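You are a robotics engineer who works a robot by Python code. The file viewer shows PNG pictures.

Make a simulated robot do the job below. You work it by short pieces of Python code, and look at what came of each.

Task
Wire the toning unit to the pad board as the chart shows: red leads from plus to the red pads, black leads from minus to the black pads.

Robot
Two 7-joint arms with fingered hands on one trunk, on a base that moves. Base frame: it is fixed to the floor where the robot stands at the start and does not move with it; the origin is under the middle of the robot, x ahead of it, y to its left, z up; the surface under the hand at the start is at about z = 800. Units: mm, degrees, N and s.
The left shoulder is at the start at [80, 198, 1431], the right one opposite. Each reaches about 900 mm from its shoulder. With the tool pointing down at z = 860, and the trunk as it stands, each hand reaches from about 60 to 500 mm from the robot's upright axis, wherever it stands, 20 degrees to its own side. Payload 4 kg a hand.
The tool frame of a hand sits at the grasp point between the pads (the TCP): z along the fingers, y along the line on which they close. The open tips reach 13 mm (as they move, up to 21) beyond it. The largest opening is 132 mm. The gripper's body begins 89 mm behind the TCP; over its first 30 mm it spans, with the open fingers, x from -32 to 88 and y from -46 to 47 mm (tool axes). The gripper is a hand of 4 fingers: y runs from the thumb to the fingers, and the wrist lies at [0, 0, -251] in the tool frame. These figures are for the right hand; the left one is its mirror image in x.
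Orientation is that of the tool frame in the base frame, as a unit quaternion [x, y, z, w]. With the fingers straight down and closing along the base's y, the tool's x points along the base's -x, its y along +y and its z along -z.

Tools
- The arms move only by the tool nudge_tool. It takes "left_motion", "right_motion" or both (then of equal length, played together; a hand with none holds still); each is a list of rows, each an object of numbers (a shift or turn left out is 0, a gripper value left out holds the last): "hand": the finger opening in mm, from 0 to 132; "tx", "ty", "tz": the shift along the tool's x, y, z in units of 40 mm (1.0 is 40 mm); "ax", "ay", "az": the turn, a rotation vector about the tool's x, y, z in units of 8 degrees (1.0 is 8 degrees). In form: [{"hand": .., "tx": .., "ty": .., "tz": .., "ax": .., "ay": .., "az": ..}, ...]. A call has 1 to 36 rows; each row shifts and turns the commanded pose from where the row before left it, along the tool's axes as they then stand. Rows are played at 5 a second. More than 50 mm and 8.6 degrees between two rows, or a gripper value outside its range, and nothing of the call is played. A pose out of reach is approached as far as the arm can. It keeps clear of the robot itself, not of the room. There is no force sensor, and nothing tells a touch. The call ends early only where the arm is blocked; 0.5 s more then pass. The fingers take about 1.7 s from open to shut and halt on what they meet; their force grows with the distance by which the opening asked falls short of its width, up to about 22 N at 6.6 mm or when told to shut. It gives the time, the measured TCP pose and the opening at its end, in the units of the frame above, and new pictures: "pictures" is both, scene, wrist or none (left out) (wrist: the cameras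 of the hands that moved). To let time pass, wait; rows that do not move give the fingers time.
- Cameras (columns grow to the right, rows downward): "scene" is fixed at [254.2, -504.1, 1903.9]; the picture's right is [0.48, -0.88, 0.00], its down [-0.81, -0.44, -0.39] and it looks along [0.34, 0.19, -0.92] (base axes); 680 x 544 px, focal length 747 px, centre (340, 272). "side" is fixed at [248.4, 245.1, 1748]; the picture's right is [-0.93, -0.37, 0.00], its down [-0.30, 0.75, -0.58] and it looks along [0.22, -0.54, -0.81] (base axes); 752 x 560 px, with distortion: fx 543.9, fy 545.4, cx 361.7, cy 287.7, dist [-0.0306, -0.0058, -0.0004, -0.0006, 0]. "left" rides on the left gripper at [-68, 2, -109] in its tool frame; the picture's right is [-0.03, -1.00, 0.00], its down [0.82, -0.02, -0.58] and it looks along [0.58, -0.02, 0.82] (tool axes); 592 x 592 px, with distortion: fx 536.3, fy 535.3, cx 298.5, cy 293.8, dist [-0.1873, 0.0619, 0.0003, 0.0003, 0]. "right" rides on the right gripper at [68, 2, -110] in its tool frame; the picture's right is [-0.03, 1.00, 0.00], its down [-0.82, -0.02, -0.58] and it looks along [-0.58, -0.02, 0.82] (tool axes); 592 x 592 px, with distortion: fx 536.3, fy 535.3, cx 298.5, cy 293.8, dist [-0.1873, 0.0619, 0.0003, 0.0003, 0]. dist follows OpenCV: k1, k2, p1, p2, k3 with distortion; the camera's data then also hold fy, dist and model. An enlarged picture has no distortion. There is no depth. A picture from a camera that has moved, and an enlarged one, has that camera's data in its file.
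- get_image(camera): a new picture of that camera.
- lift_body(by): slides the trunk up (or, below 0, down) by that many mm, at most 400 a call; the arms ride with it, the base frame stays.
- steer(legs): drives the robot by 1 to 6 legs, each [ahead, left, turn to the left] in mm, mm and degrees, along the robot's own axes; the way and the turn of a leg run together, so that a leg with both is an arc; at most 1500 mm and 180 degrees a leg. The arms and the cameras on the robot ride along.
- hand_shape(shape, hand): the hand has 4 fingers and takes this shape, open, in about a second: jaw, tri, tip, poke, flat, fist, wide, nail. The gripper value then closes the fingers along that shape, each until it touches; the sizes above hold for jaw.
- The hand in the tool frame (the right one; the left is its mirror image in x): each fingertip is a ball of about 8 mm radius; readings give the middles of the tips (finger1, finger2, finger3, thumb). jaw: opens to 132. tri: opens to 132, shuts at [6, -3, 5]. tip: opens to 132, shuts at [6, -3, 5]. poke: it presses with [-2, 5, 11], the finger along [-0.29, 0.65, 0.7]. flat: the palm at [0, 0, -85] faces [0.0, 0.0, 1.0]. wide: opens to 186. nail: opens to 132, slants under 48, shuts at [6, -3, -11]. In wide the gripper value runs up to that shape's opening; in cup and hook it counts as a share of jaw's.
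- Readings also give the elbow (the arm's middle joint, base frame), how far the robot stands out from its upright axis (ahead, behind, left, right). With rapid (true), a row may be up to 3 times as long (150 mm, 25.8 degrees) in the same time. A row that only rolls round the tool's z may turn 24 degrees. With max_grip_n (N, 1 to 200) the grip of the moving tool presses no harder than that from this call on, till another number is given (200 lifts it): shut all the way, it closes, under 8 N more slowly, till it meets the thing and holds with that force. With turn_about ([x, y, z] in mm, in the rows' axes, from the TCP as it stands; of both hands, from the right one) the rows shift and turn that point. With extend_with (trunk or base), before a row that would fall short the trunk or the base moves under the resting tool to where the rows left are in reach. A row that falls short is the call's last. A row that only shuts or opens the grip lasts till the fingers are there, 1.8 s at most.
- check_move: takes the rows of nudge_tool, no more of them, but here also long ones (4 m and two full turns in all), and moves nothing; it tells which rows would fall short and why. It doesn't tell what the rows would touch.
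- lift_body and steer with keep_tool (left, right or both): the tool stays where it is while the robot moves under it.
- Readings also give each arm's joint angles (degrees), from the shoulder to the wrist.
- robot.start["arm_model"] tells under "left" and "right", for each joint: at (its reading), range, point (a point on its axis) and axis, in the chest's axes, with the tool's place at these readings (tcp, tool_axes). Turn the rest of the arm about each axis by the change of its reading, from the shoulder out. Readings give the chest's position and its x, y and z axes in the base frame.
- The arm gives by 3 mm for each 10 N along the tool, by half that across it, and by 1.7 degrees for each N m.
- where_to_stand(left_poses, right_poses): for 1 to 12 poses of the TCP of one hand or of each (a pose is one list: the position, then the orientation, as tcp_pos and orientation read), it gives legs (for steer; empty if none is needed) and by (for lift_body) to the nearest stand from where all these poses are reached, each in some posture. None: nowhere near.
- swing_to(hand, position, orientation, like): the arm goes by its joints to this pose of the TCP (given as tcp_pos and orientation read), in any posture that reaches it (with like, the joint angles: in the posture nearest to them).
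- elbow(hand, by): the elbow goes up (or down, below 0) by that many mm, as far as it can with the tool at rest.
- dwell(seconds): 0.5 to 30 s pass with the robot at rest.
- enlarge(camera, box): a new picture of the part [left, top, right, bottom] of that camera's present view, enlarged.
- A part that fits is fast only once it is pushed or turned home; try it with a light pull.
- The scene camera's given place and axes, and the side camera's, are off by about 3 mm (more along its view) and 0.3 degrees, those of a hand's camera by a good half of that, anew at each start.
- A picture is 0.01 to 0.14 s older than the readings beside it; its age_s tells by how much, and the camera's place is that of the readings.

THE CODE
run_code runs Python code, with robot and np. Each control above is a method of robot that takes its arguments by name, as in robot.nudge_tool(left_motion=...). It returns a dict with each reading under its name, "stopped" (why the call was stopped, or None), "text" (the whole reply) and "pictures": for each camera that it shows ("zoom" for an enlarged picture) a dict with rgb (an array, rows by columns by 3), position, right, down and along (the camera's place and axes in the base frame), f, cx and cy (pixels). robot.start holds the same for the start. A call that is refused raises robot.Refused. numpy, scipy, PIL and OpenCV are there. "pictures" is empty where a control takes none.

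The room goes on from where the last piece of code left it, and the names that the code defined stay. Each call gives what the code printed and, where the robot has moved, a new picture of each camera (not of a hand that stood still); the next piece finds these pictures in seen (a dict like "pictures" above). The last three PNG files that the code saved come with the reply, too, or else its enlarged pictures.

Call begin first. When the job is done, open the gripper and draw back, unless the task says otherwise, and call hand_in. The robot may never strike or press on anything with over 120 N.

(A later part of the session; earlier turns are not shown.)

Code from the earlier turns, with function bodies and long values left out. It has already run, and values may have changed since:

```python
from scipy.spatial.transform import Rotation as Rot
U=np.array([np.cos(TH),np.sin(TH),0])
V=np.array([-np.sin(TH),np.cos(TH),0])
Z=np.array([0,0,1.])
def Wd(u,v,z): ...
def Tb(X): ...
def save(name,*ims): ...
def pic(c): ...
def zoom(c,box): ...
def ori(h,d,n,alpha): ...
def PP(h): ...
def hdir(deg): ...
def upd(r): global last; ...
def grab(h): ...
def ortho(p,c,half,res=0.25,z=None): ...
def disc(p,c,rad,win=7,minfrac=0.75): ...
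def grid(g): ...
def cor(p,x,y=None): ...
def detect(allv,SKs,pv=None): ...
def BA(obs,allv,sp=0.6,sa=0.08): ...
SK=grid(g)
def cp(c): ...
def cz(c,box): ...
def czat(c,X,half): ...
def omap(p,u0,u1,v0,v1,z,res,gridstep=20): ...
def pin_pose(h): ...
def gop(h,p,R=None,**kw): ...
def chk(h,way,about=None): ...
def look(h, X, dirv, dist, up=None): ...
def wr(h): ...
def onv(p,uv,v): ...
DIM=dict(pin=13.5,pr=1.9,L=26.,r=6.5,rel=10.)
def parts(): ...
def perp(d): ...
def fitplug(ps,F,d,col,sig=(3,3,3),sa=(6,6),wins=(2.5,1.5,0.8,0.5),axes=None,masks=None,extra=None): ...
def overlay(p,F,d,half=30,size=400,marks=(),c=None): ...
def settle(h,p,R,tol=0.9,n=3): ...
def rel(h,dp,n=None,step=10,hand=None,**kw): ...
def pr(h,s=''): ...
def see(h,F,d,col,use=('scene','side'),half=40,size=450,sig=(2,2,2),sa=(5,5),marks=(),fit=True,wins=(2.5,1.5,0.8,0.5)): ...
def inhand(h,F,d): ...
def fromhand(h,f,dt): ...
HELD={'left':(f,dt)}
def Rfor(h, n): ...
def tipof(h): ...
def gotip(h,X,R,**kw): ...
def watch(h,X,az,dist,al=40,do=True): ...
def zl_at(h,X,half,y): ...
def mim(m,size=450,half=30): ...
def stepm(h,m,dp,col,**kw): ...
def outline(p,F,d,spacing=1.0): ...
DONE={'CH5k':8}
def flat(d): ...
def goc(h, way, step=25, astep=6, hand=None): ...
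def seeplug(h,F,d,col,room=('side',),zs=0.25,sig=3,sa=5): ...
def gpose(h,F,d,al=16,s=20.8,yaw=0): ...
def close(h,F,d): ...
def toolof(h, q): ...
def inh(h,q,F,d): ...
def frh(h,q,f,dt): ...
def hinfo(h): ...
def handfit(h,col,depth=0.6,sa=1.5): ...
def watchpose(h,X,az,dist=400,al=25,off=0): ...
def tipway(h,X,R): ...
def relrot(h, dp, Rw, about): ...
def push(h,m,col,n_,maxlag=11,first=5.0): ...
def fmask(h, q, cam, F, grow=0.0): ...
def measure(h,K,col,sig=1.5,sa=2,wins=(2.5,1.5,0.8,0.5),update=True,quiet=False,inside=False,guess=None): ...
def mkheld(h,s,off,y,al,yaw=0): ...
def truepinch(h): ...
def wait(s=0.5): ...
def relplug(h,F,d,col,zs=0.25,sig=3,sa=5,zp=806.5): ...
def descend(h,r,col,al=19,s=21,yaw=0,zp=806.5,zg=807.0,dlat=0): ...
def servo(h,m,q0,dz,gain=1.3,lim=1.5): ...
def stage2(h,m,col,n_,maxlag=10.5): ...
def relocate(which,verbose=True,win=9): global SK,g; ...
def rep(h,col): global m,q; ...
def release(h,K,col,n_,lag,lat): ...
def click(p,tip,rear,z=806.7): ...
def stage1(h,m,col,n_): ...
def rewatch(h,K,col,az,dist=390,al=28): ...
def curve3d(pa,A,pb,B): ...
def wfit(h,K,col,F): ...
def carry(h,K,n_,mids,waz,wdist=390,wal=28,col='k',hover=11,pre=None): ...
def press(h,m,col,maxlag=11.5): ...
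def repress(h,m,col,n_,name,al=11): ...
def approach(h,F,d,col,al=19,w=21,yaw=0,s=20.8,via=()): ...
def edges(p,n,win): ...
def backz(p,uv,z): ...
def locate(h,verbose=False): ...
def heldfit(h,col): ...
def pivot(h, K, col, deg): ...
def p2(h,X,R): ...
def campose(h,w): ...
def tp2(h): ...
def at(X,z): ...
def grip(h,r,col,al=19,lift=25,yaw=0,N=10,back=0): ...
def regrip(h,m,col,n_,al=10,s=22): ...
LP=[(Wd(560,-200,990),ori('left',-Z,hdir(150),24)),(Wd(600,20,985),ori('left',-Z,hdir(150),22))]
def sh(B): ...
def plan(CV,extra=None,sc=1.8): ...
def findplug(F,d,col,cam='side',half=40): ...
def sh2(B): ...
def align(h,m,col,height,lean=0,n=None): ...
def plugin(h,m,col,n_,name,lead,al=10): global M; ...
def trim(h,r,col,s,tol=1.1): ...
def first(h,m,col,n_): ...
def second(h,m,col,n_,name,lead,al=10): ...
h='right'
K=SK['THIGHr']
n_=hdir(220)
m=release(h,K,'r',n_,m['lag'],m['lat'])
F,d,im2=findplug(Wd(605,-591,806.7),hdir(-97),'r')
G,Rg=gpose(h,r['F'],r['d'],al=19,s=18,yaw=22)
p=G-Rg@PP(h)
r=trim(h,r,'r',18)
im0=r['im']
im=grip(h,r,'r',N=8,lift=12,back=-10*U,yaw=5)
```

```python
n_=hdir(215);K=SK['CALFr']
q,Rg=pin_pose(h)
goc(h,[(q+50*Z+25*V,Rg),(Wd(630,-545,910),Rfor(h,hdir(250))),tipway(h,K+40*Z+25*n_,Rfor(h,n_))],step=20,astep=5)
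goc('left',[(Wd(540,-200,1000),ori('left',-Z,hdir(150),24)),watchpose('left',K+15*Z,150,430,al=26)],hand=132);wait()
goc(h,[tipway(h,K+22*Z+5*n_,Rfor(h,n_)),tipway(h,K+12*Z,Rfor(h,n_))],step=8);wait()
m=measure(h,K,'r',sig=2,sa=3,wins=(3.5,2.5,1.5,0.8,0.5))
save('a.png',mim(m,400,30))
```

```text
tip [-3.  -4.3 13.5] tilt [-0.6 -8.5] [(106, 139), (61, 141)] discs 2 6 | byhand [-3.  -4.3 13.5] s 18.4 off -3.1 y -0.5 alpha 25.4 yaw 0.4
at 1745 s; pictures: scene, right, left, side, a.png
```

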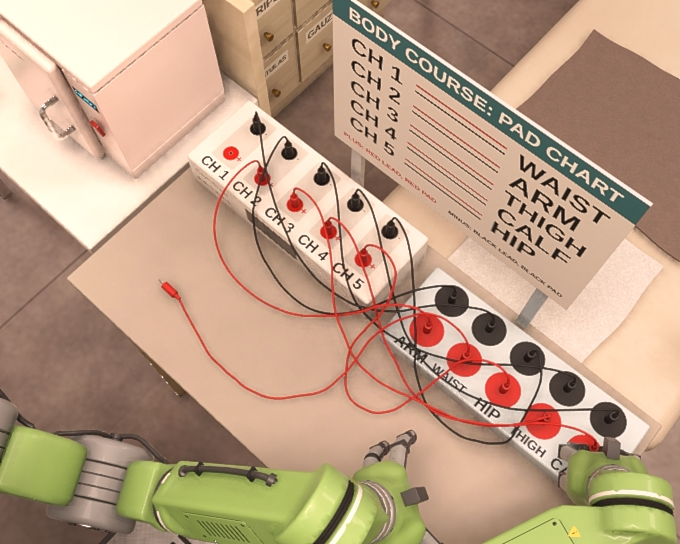

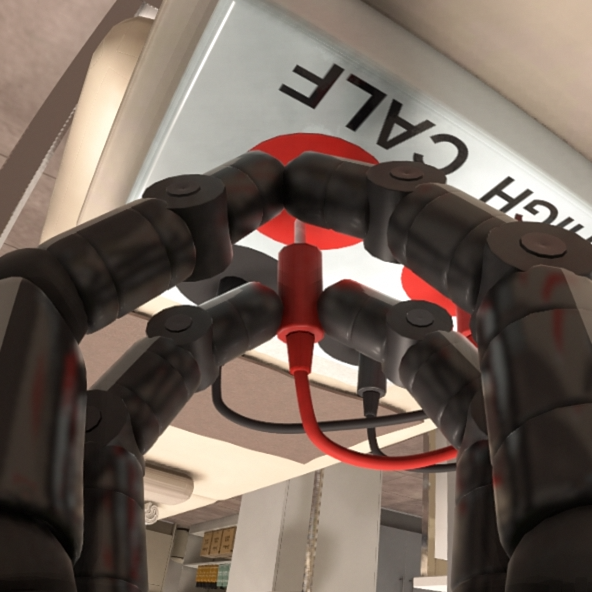

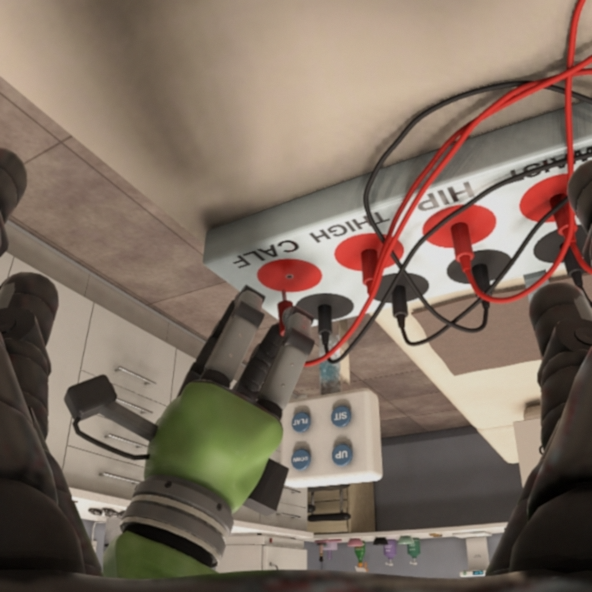

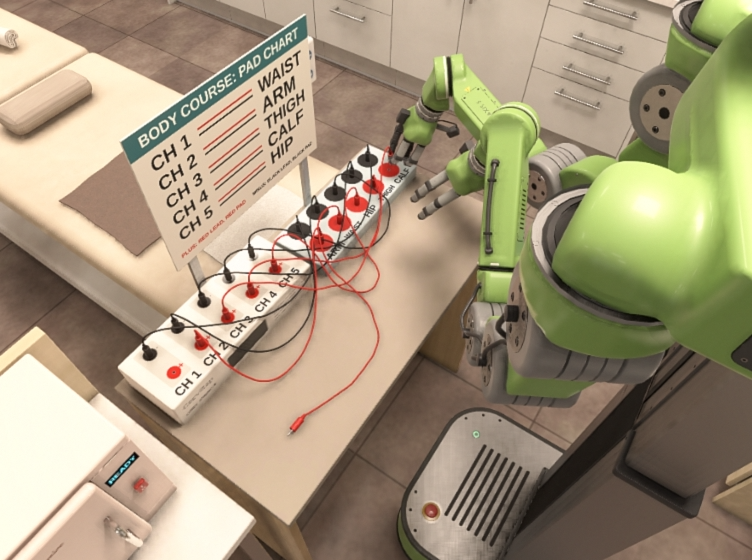

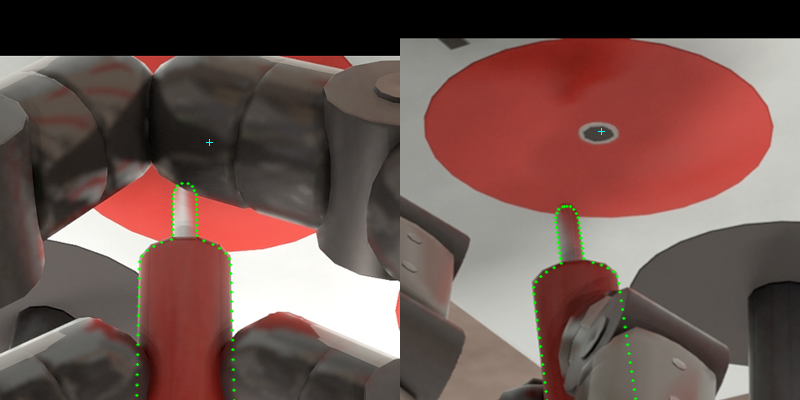

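```python
def align2(h,m,col,height,want):
    f,dt=HELD[h]
    ax=np.cross(m['d'],want);ax=ax if np.linalg.norm(ax)>np.radians(0.8) else ax*0
    dp=height*Z-m['e']
    if np.linalg.norm(dp)<2.0: dp=dp*0.55
    relrot(h,dp,Rot.from_rotvec(ax).as_matrix(),PP(h)+f+dt*DIM['pin']);wait()
    return measure(h,m['K'],col)
want=-np.cos(np.radians(2.2))*Z+np.sin(np.radians(2.2))*n_
m=align2(h,m,'r',6,want)
for i in range(7):
    m=align2(h,m,'r',2.5,want)
    if np.linalg.norm(m['e'][:2])<(0.6 if i<2 else 0.8 if i<4 else 0.95) and m['e'][2]<3.8:break
im=mim(m,350,25);save('a.png',im)
m=stage1(h,m,'r',n_)
save('a.png',im,mim(m,350,30))
```

```text
tip [ 0.7 -0.2  5.6] tilt [-2.  -1.8] [(112, 139), (61, 141)] discs 2 6 | byhand [ 0.7 -0.2  5.6] s 18.5 off -3.2 y -0.5 alpha 25.5 yaw 0.3
  tip [0.9 0.6 2.1] tilt [-2.2 -1.6] [(111, 139), (46, 141)] discs 1 8 | byhand [0.9 0.6 2.1] s 18.6 off -3.7 y -0.5 alpha 25.6 yaw 0.4
  tip [-0.  -0.4  2.2] tilt [-2.2 -1.7] [(104, 139), (54, 142)] discs 1 6 | byhand [-0.  -0.4  2.2] s 18.3 off -3.1 y -0.5 alpha 25.6 yaw 0.4
  s1 depth -1.5 lag 1.5 [-1.3  1. ];  s1 depth -3.7 lag 2.3 [-0.4  1. ];  s1 depth -6.0 lag 3.0 [-0.3 -0.5];  s1 depth -7.4 lag 3.6 [-0.1 -0.5];
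  tip [-0.1 -0.1 -6.5] tilt [-1.4 -0.6] [(57, 109), (24, 110)] discs 3 6 | byhand [-0.  -0.5 -7.4] s 18.3 off -3.1 y -0.5 alpha 25.6 yaw 0.4
at 1754 s; pictures: scene, right, side, a.png
```

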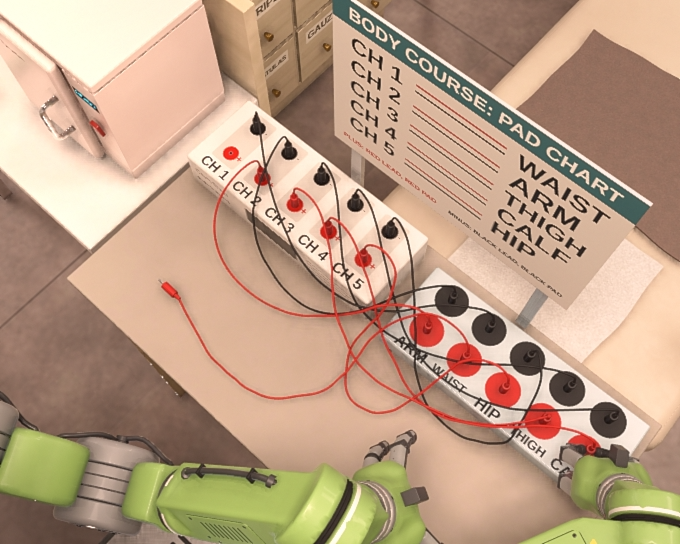

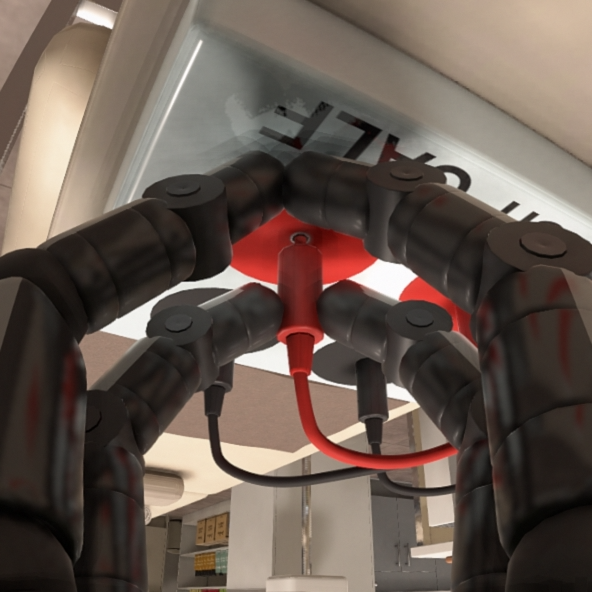

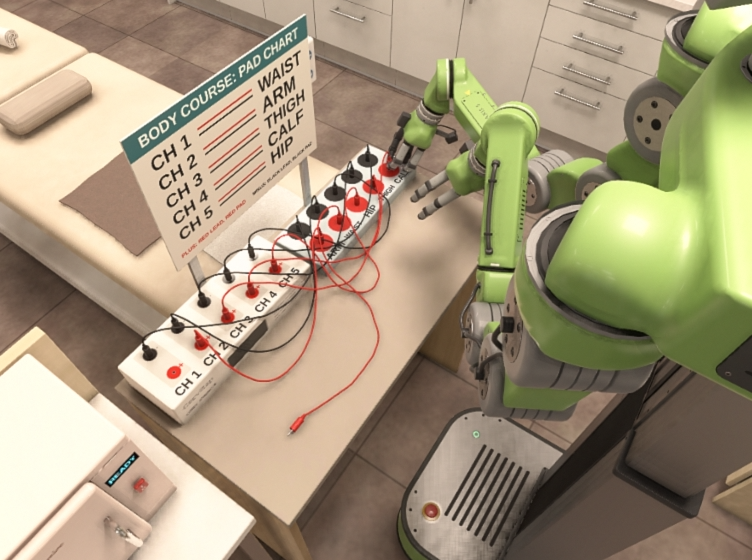

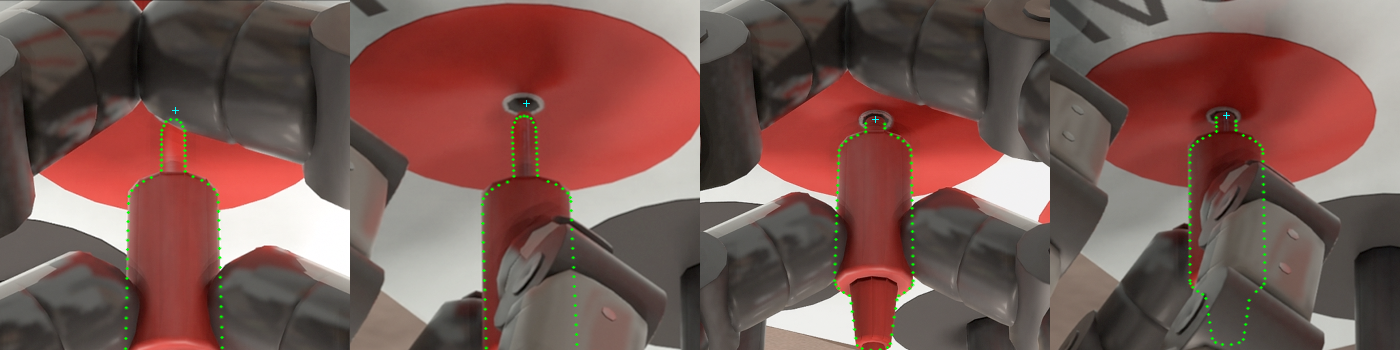

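```python
m,im1=second(h,m,'r',n_,'CALFr',1,al=10);save('a.png',im1)
```

```text
regrip: tilt free [-0.7 -0.8] gripped [0.4 1.1] now [0.4 1.1] depth -6.9 [(37, 100), (55, 111)]
  sideways
  lag/hand/depth/tilt 2.6/-7.3/-6.8/1.4 4.0/-8.9/-7.9/0.9 5.1/-9.8/-8.7/1.2 5.0/-11.9/-10.5/1.6 4.9/-13.9/-12.5/0.3 5.7/-15.1/-13.1/0.7 7.4/-15.5/-13.1/0.5 7.0/-17.5/-12.8/0.4
  tip [ -0.1  -0.1 -13.4] tilt [-0.1 -0.2] [(66, 99), (11, 101)] discs 5 7 | byhand [-16.6 -10.1  -5.3] s 22.0 off -0.0 y 0.0 alpha 10.0 yaw 0.0
  board moved [-0.01, -0.01, -0.0] n 33 rms 0.02
at 1774 s; pictures: scene, right, side, a.png
```

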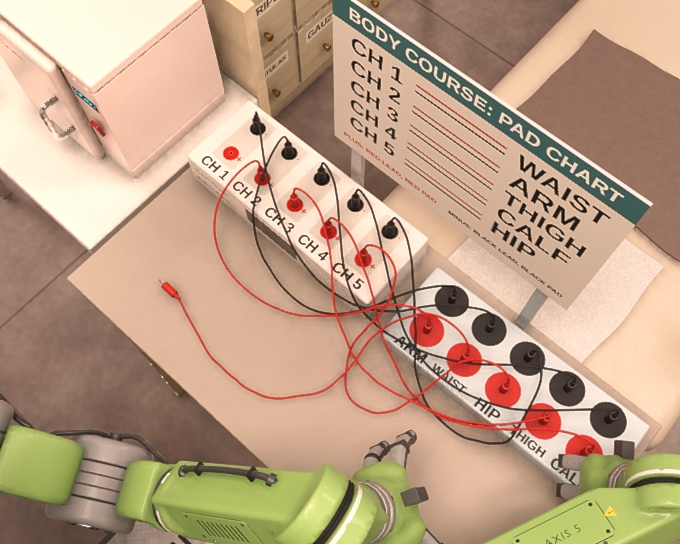

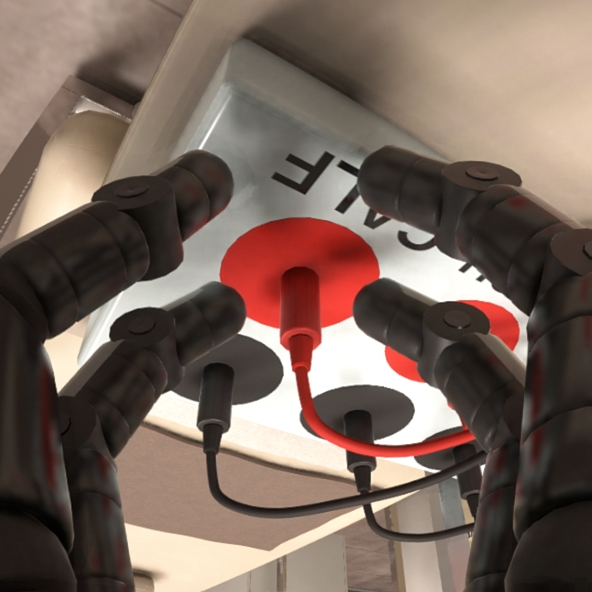

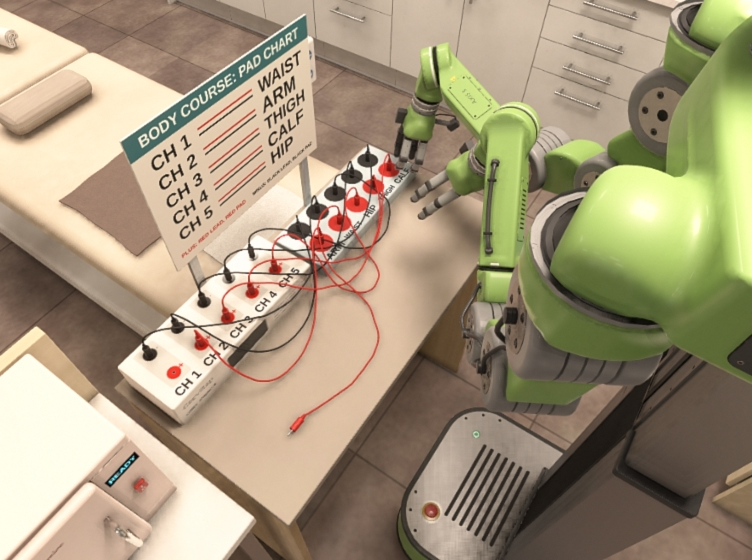

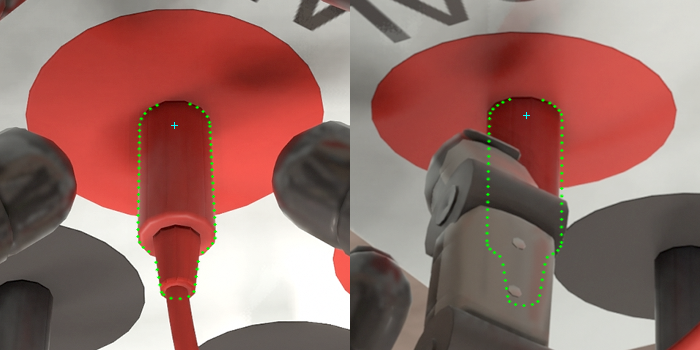

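```python
rel(h,30*n_+65*Z,step=15)
goc('left',[(Wd(560,-200,1000),ori('left',-Z,hdir(150),22)),(Wd(590,20,995),ori('left',-Z,hdir(125),5))])
goc('right',[(Wd(580,-480,1000),ori('right',-Z,hdir(210),25))],hand=132)
h='left';n_=hdir(138);K=SK['CH1r']
F,d,im2=findplug(Wd(496,65,806.7),V,'r')
r=approach(h,F,d,'r',s=20)
r=descend(h,r,'r',s=20);r=trim(h,r,'r',20)
im=grip(h,r,'r',N=8)
save('a.png',im2,im,cp(h))
```

```text
found [497.1  65.3 806.7] az 88.8 [(129, 146)]
  plug [495.3  65.4 806.4] az 88.6 s 18.2 lat -1.0 h 40.7 [(129, 140)]
  plug [496.   67.1 806.7] az 88.5 s 22.2 lat -1.1 h 16.5 [(122, 137)]
  plug [494.9  66.5 806.6] az 88.5 s 19.5 lat 1.3 h 7.2 [(126, 135)]
  held s 20.3 off -2.0 y -1.2 alpha 20.3 yaw -3.5 [(117, 136)] [[17.2, 10.4, 5.0], [18.1, -11.5, 5.2]]
at 1797 s; pictures: scene, right, left, side, a.png
```

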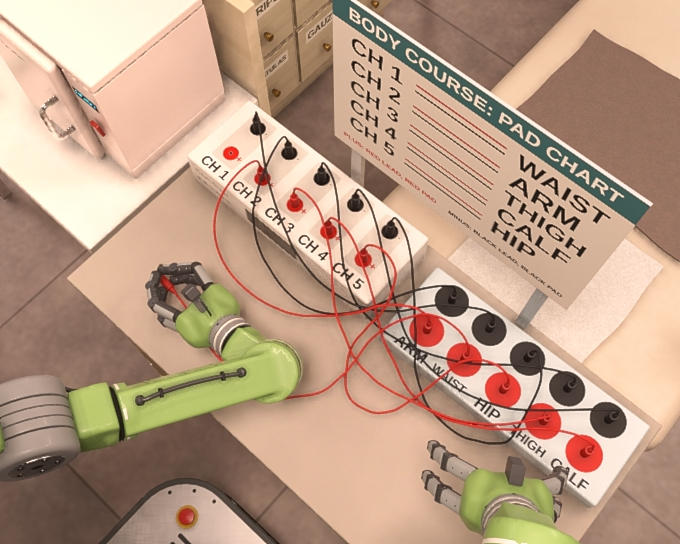

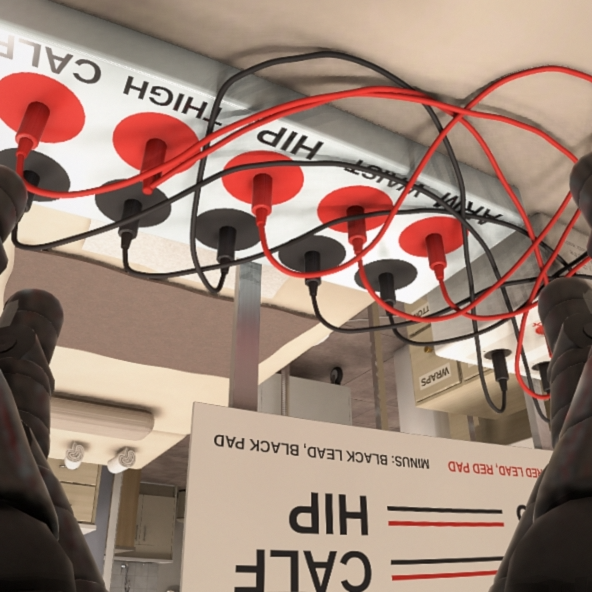

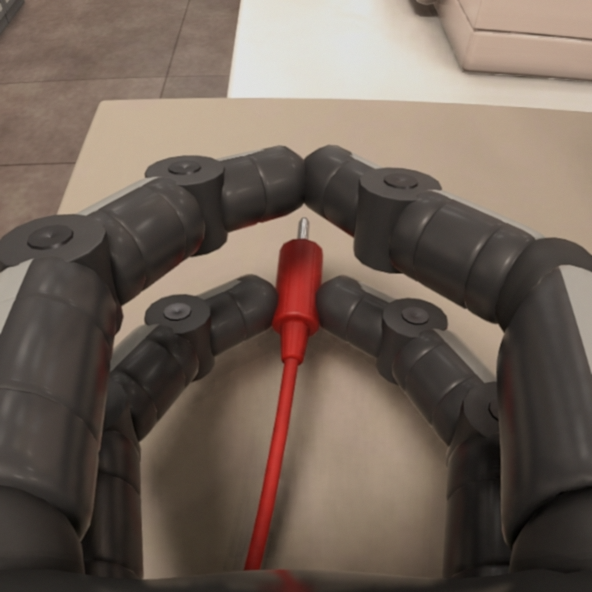

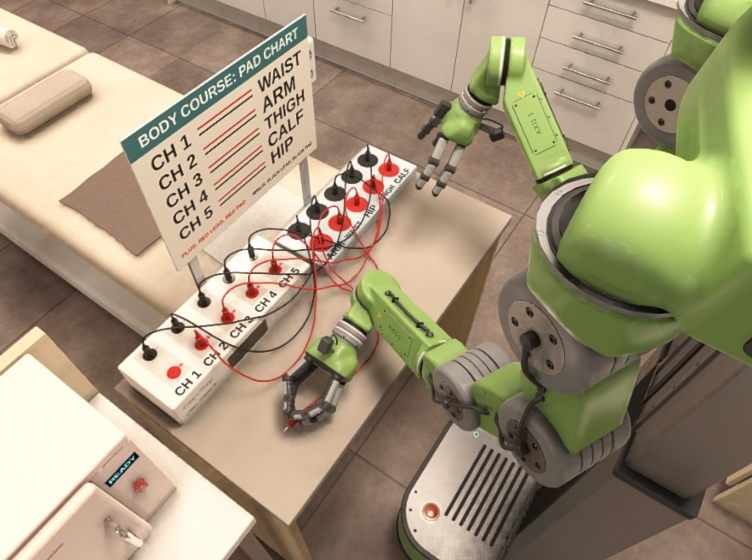

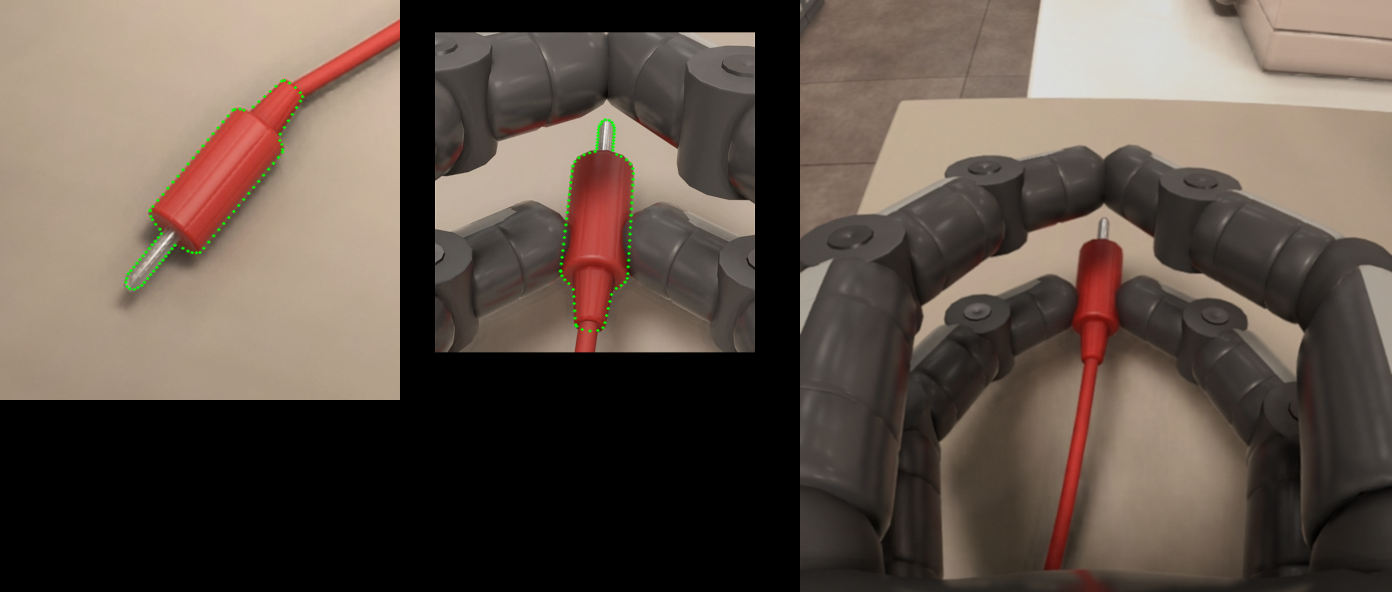

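```python
q,Rg=pin_pose(h)
goc(h,[(Wd(530,45,885),Rg),(Wd(600,70,945),Rfor(h,hdir(115))),(Wd(655,110,965),Rfor(h,hdir(130))),tipway(h,K+35*Z+15*n_,Rfor(h,n_))],step=20,astep=5)
goc('right',[watchpose('right',K+15*Z,203,400,al=26)],hand=132);wait()
goc(h,[tipway(h,K+22*Z+4*n_,Rfor(h,n_)),tipway(h,K+12*Z,Rfor(h,n_))],step=8);wait()
m=measure(h,K,'r',sig=2,sa=3,wins=(3.5,2.5,1.5,0.8,0.5))
save('a.png',mim(m,400,30))
```

```text
Traceback (most recent call last):
  File "code184", line 4, in <module>
    goc(h,[tipway(h,K+22*Z+4*n_,Rfor(h,n_)),tipway(h,K+12*Z,Rfor(h,n_))],step=8);wait()
    ~~~^^^^^^^^^^^^^^^^^^^^^^^^^^^^^^^^^^^^^^^^^^^^^^^^^^^^^^^^^^^^^^^^^^^^^^^^^
  File "code39", line 10, in goc
    if 'every row' not in c['text']: raise RuntimeError(c['text'][:400])
                                     ^^^^^^^^^^^^^^^^^^^^^^^^^^^^^^^^^^^
RuntimeError: left hand would fall short: row 1 (row 1: the arm would meet the other arm; short by 7.0 mm and 0.0 degrees; the last pose is in reach with the trunk moved by 50.0 mm; with extend_with the robot looks for a place from which the rows are in reach)
left fingertips at the last pose, as now bent (base frame): [[698.0, -14.0, 913.0], [713.0, -45.0, 923.0], [732.0, -32.0, 922.0], [708.0, -7.0, 912.0]]
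at 1809 s; pictures: scene, right, left, side
```

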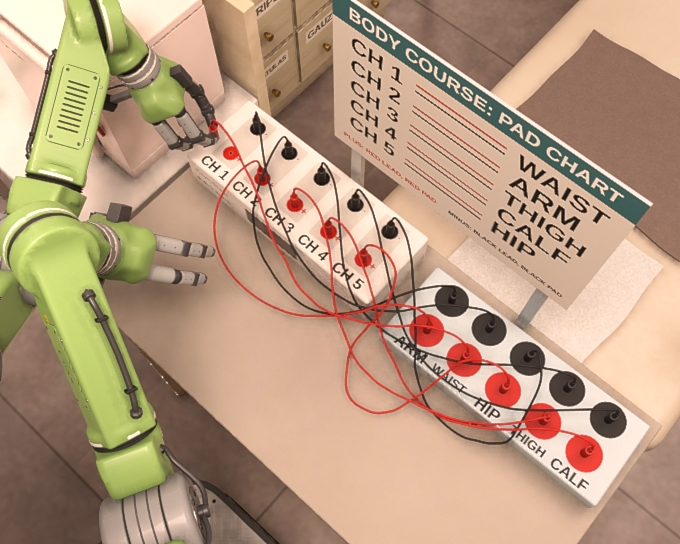

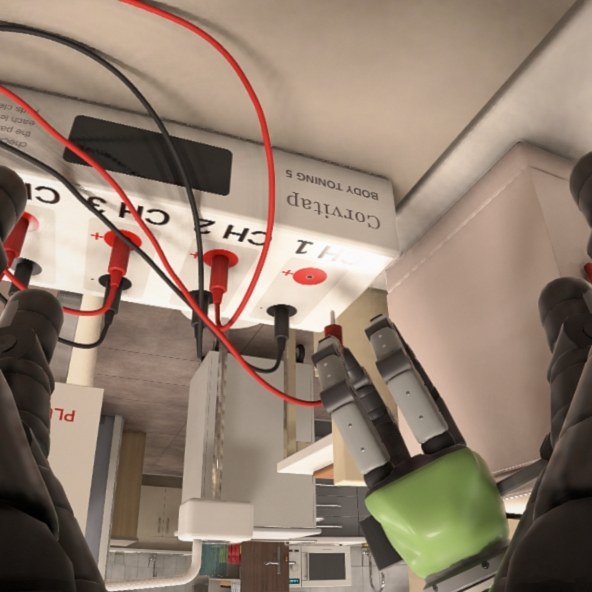

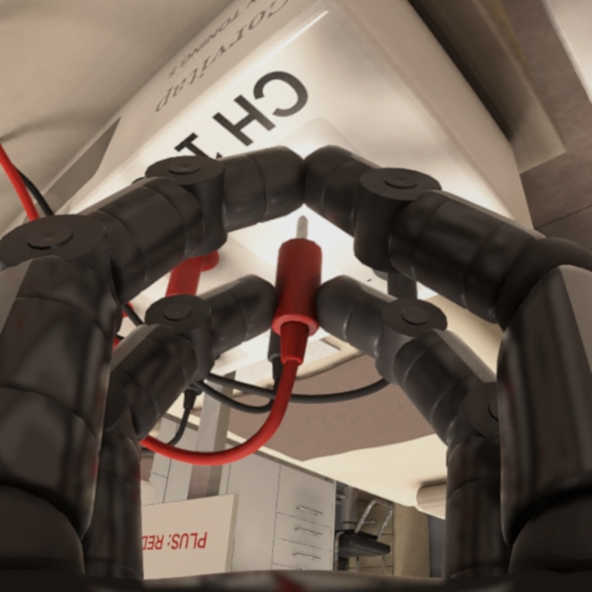

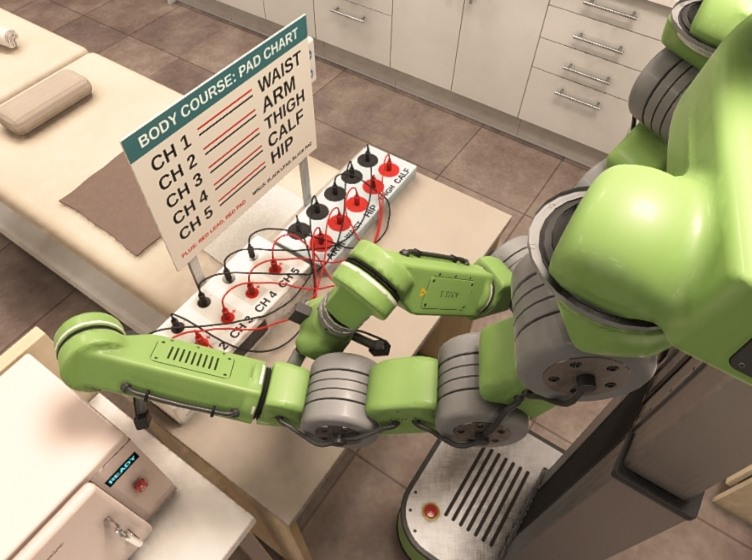

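```python
goc('right',[watchpose('right',K+15*Z,217,400,al=27)]);wait()
goc(h,[tipway(h,K+22*Z+4*n_,Rfor(h,n_)),tipway(h,K+12*Z,Rfor(h,n_))],step=8);wait()
m=measure(h,K,'r',sig=2,sa=3,wins=(3.5,2.5,1.5,0.8,0.5))
save('a.png',mim(m,400,30))
c=chk(h,[(K+20*Z,ori(h,-Z,n_,11)),(K+8*Z,ori(h,-Z,n_,11))])
```

```text
tip [ 1.1 -2.9 13.3] tilt [-1.  -0.1] [(115, 137), (63, 145)] discs 3 8 | byhand [ 1.1 -2.9 13.3] s 20.1 off -1.7 y -0.8 alpha 21.2 yaw -2.8
2 every row is in reach
at 1813 s; pictures: scene, right, left, side, a.png
```

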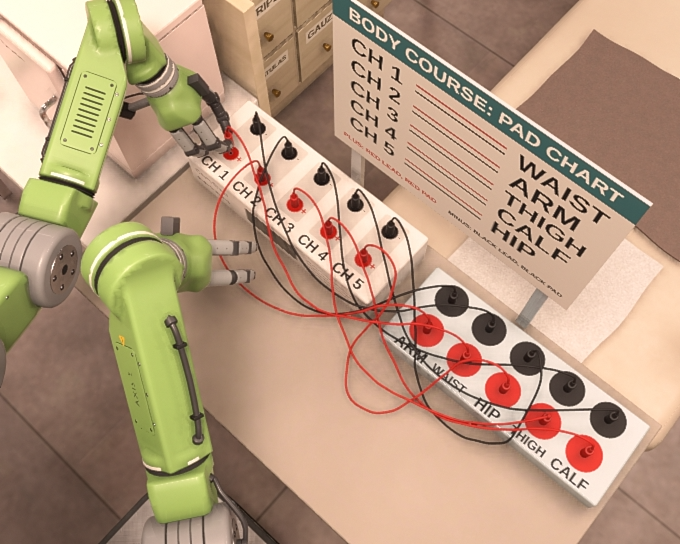

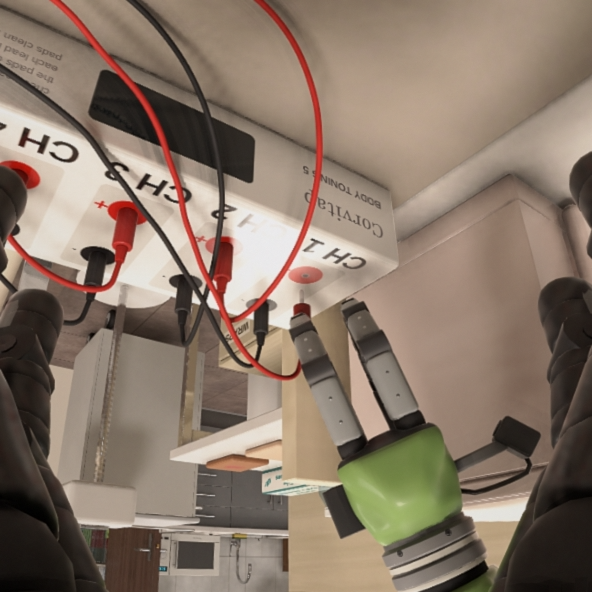

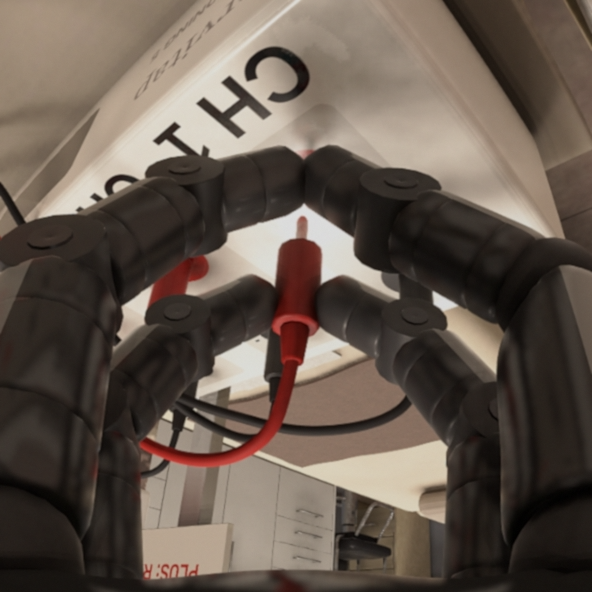

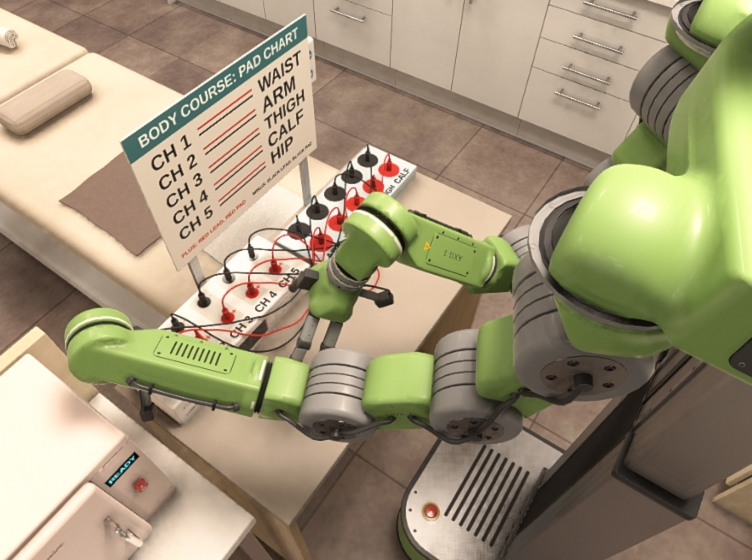

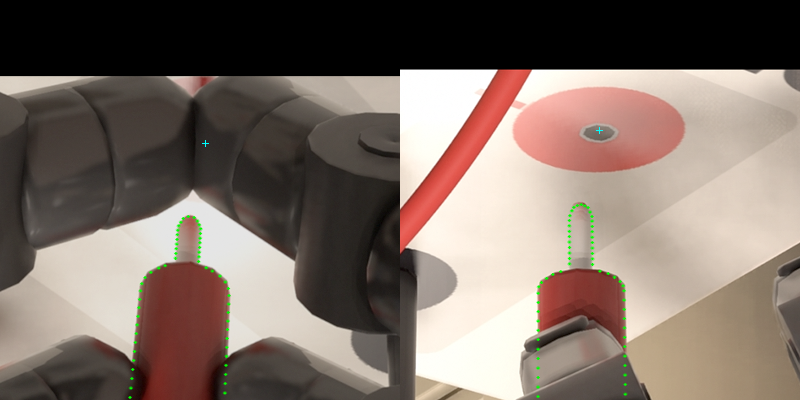

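```python
m=measure(h,K,'r')
im=mim(m,350,30);save('a.png',im)
```

```text
tip [ 1.1 -2.9 13.3] tilt [-1.  -0.1] [(113, 137), (65, 145)] discs 3 8 | byhand [ 1.1 -2.9 13.3] s 20.1 off -1.8 y -0.8 alpha 21.2 yaw -2.8
at 1813 s; pictures: a.png
```

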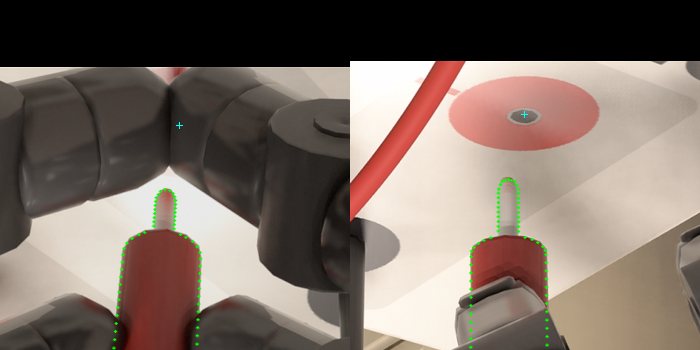

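```python
m=align(h,m,'r',5)
m=align(h,m,'r',4)
im1=mim(m,350,25);save('a.png',im1)
m2=rewatch(h,K,'r',236,400,27)
im2=mim(m2,350,25);save('b.png',im2)
```

```text
tip [ 0.2 -1.6  6. ] tilt [ 0.1 -0.3] [(113, 137), (61, 143)] discs 4 8 | byhand [ 0.2 -1.6  6. ] s 20.0 off -1.5 y -0.8 alpha 20.9 yaw -2.7
  tip [-0.8  0.2  4.6] tilt [-0.1 -0.2] [(102, 136), (68, 143)] discs 4 8 | byhand [-0.8  0.2  4.6] s 20.3 off -2.0 y -0.8 alpha 21.0 yaw -2.7
  tip [-0.6  0.   4.4] tilt [ 0.2 -0.5] [(104, 137), (66, 144)] discs 4 8 | byhand [-0.6  0.   4.4] s 20.5 off -2.0 y -0.8 alpha 20.6 yaw -2.7
at 1818 s; pictures: scene, right, left, side, a.png, b.png
```

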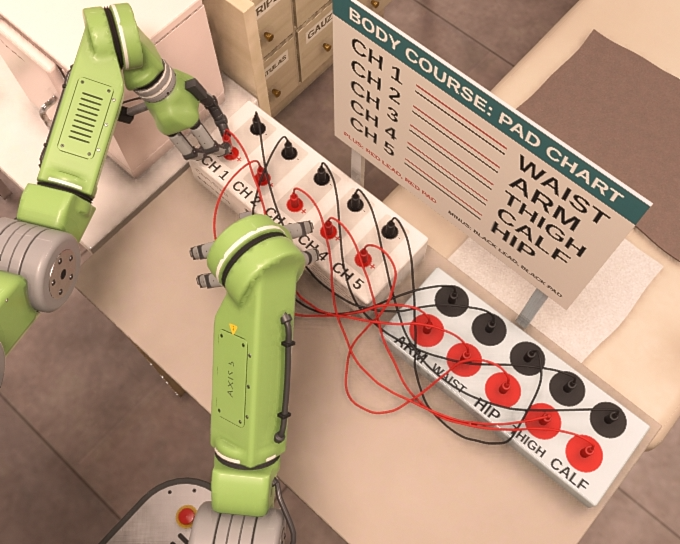

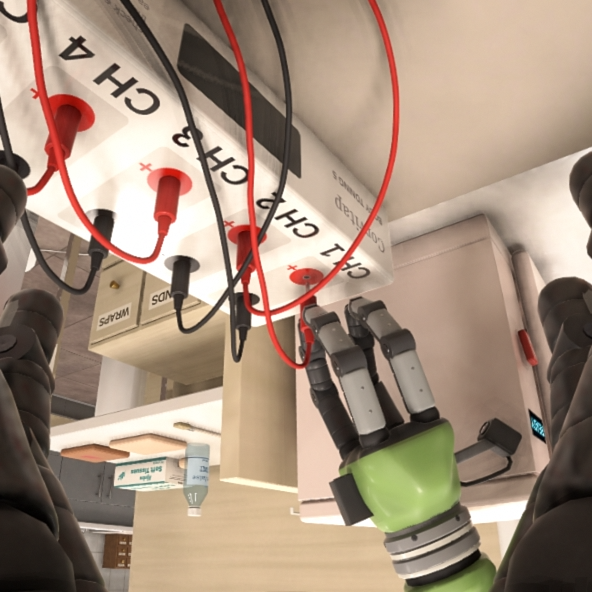

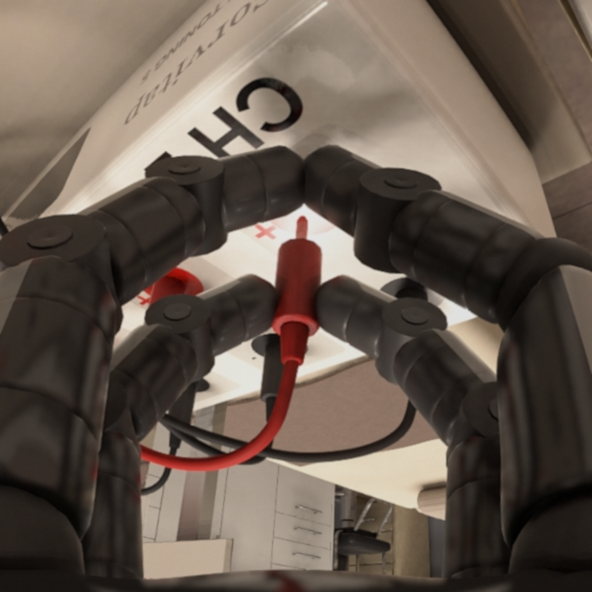

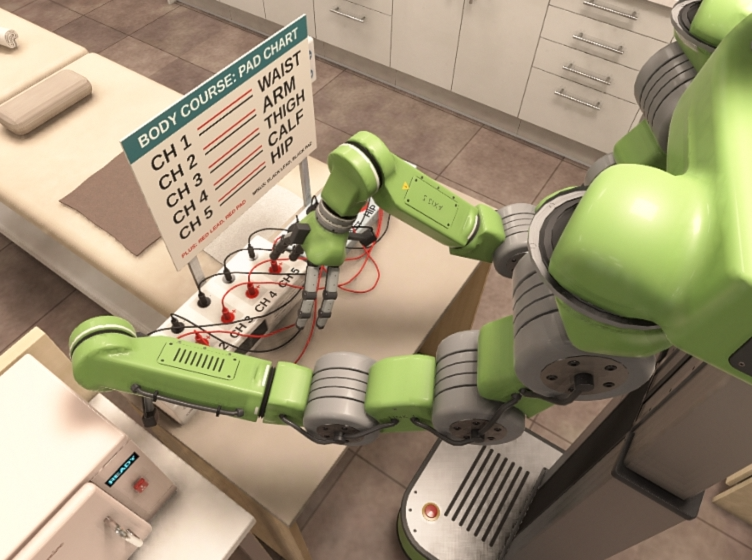

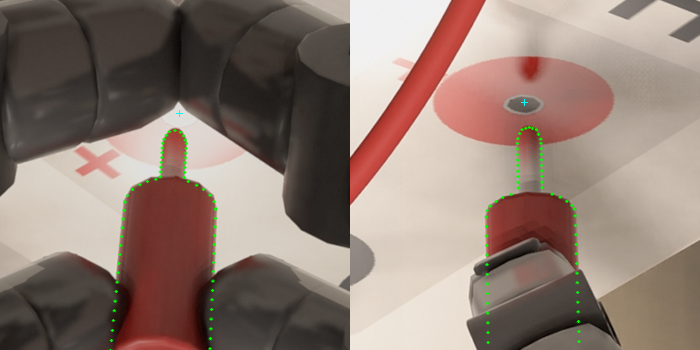

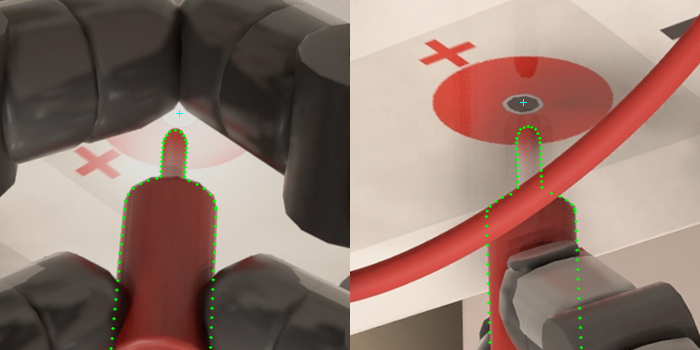

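```python
m=rewatch(h,K,'r',217,400,27)
m,im=first(h,m,'r',n_)
save('b.png',mim(m,350,25))
```

```text
tip [-0.8  0.1  4.6] tilt [-0.1 -0.3] [(103, 137), (71, 144)] discs 4 8 | byhand [-0.8  0.1  4.6] s 20.4 off -2.1 y -0.8 alpha 21.0 yaw -2.6
  tip [ 0.2 -0.2  2.3] tilt [ 0.1 -0.4] [(104, 137), (68, 143)] discs 4 8 | byhand [ 0.2 -0.2  2.3] s 20.4 off -2.0 y -0.8 alpha 20.7 yaw -2.6
  s1 depth -2.3 lag 0.7 [-0.4  0.5];  s1 depth -4.3 lag 1.7 [-0.2  0.4];  s1 depth -7.4 lag 1.6 [-0.8 -0. ];
  tip [ 0.  -0.  -6.8] tilt [ 1.3 -0.2] [(77, 106), (38, 110)] discs 4 8 | byhand [-0.7  0.1 -7.4] s 20.4 off -2.0 y -0.8 alpha 20.7 yaw -2.6
at 1825 s; pictures: scene, right, left, side, a.png, b.png
```

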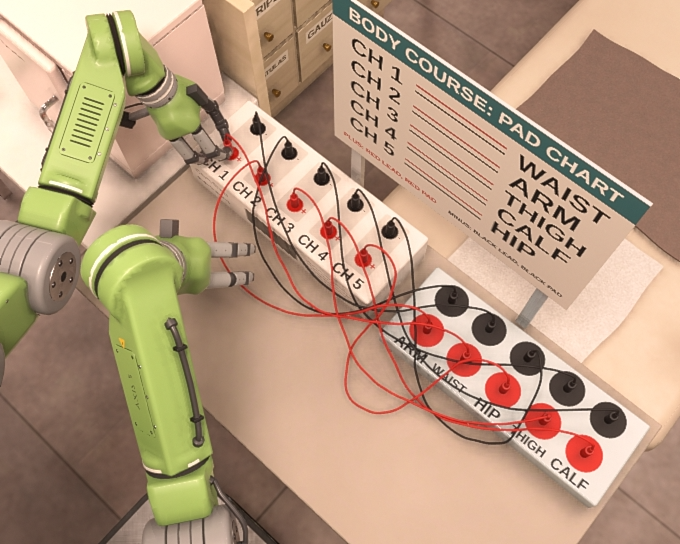

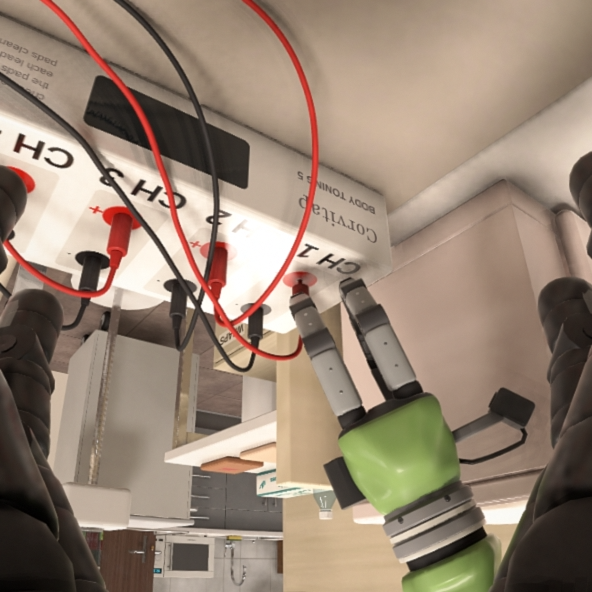

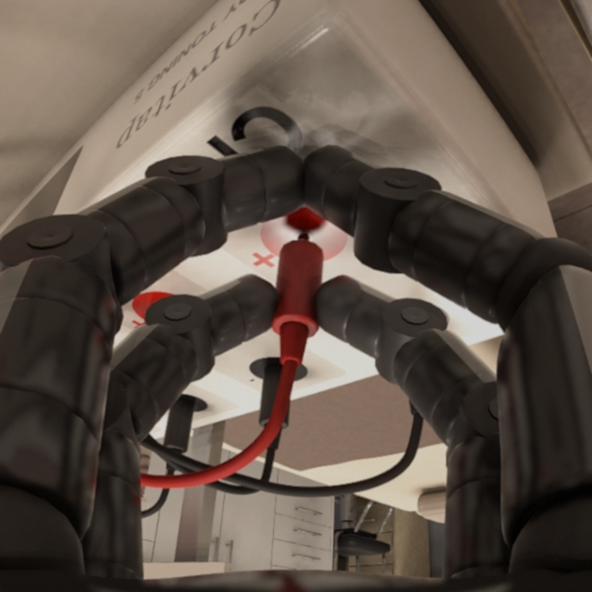

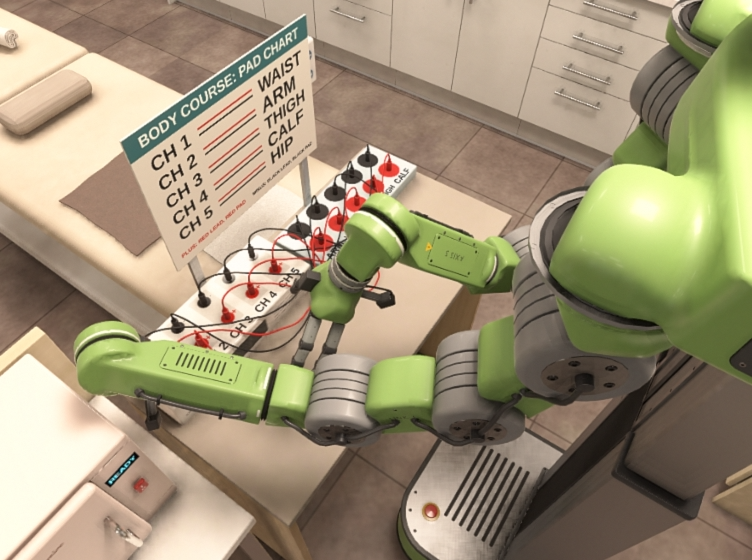

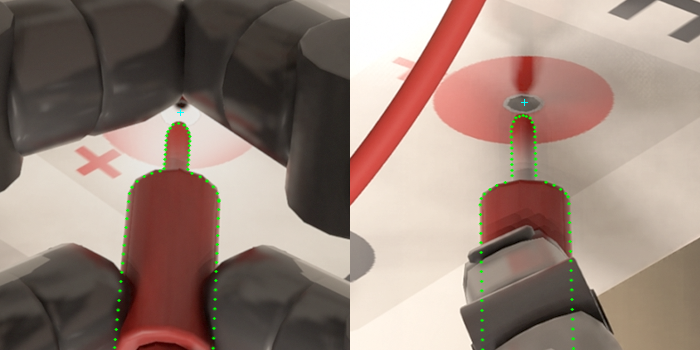

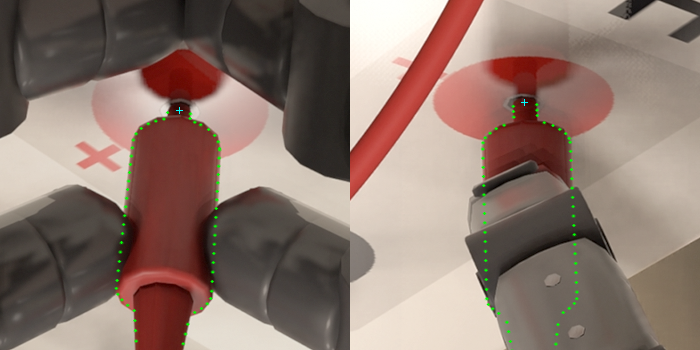

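```python
m,im1=second(h,m,'r',n_,'CH1r',7,al=11)
save('a.png',im1);print(DONE)
```

```text
regrip: tilt free [2.2 0.2] gripped [1.9 0.7] now [1.8 0.1] depth -6.7 [(68, 98), (49, 112)]
  lag/hand/depth/tilt 2.2/-7.5/-6.8/0.8 4.0/-8.7/-7.5/0.7 4.8/-9.9/-8.3/1.5 6.6/-10.1/-8.9/1.8 7.2/-11.1/-9.6/0.9 5.3/-14.6/-13.1/1.2 6.6/-15.3/-13.5/1.0 7.9/-15.6/-13.5/1.1 9.2/-15.9/-13.5/1.4
  tip [ -0.   -0.1 -13.3] tilt [ 0.1 -0.4] [(91, 99), (84, 100)] discs 5 8 | byhand [-17.1  15.   -2.5] s 22.0 off 0.0 y 0.0 alpha 11.0 yaw 0.0
  unit moved [0.01, -0.01, -0.01] n 26 rms 0.03
{'CH5k': (8, -13.3), 'ARMk': 9, 'WAISTk': 5, 'HIPk': (8, np.float64(-13.3)), 'CH4k': (4, np.float64(-13.5)), 'CH3k': (2, np.float64(-13.6)), 'CH2k': (9, np.float64(-13.5)), 'CH1k': (5, np.float64(-13.6)), 'THIGHk': (2, np.float64(-13.4)), 'CALFk': (4, np.float64(-13.3)), 'ARMr': (10, np.float64(-13.6)), 'WAISTr': (7, -13.2), 'CH5r': (3, -13.2), 'HIPr': (3, -13.4), 'CH4r': (1, -13.2), 'CH2r': (10, -13.2), 'CH3r': (6, -13.2), 'THIGHr': (6, -13.2), 'CALFr': (1, -13.4), 'CH1r': (7, -13.3)}
at 1846 s; pictures: scene, left, side, a.png
```

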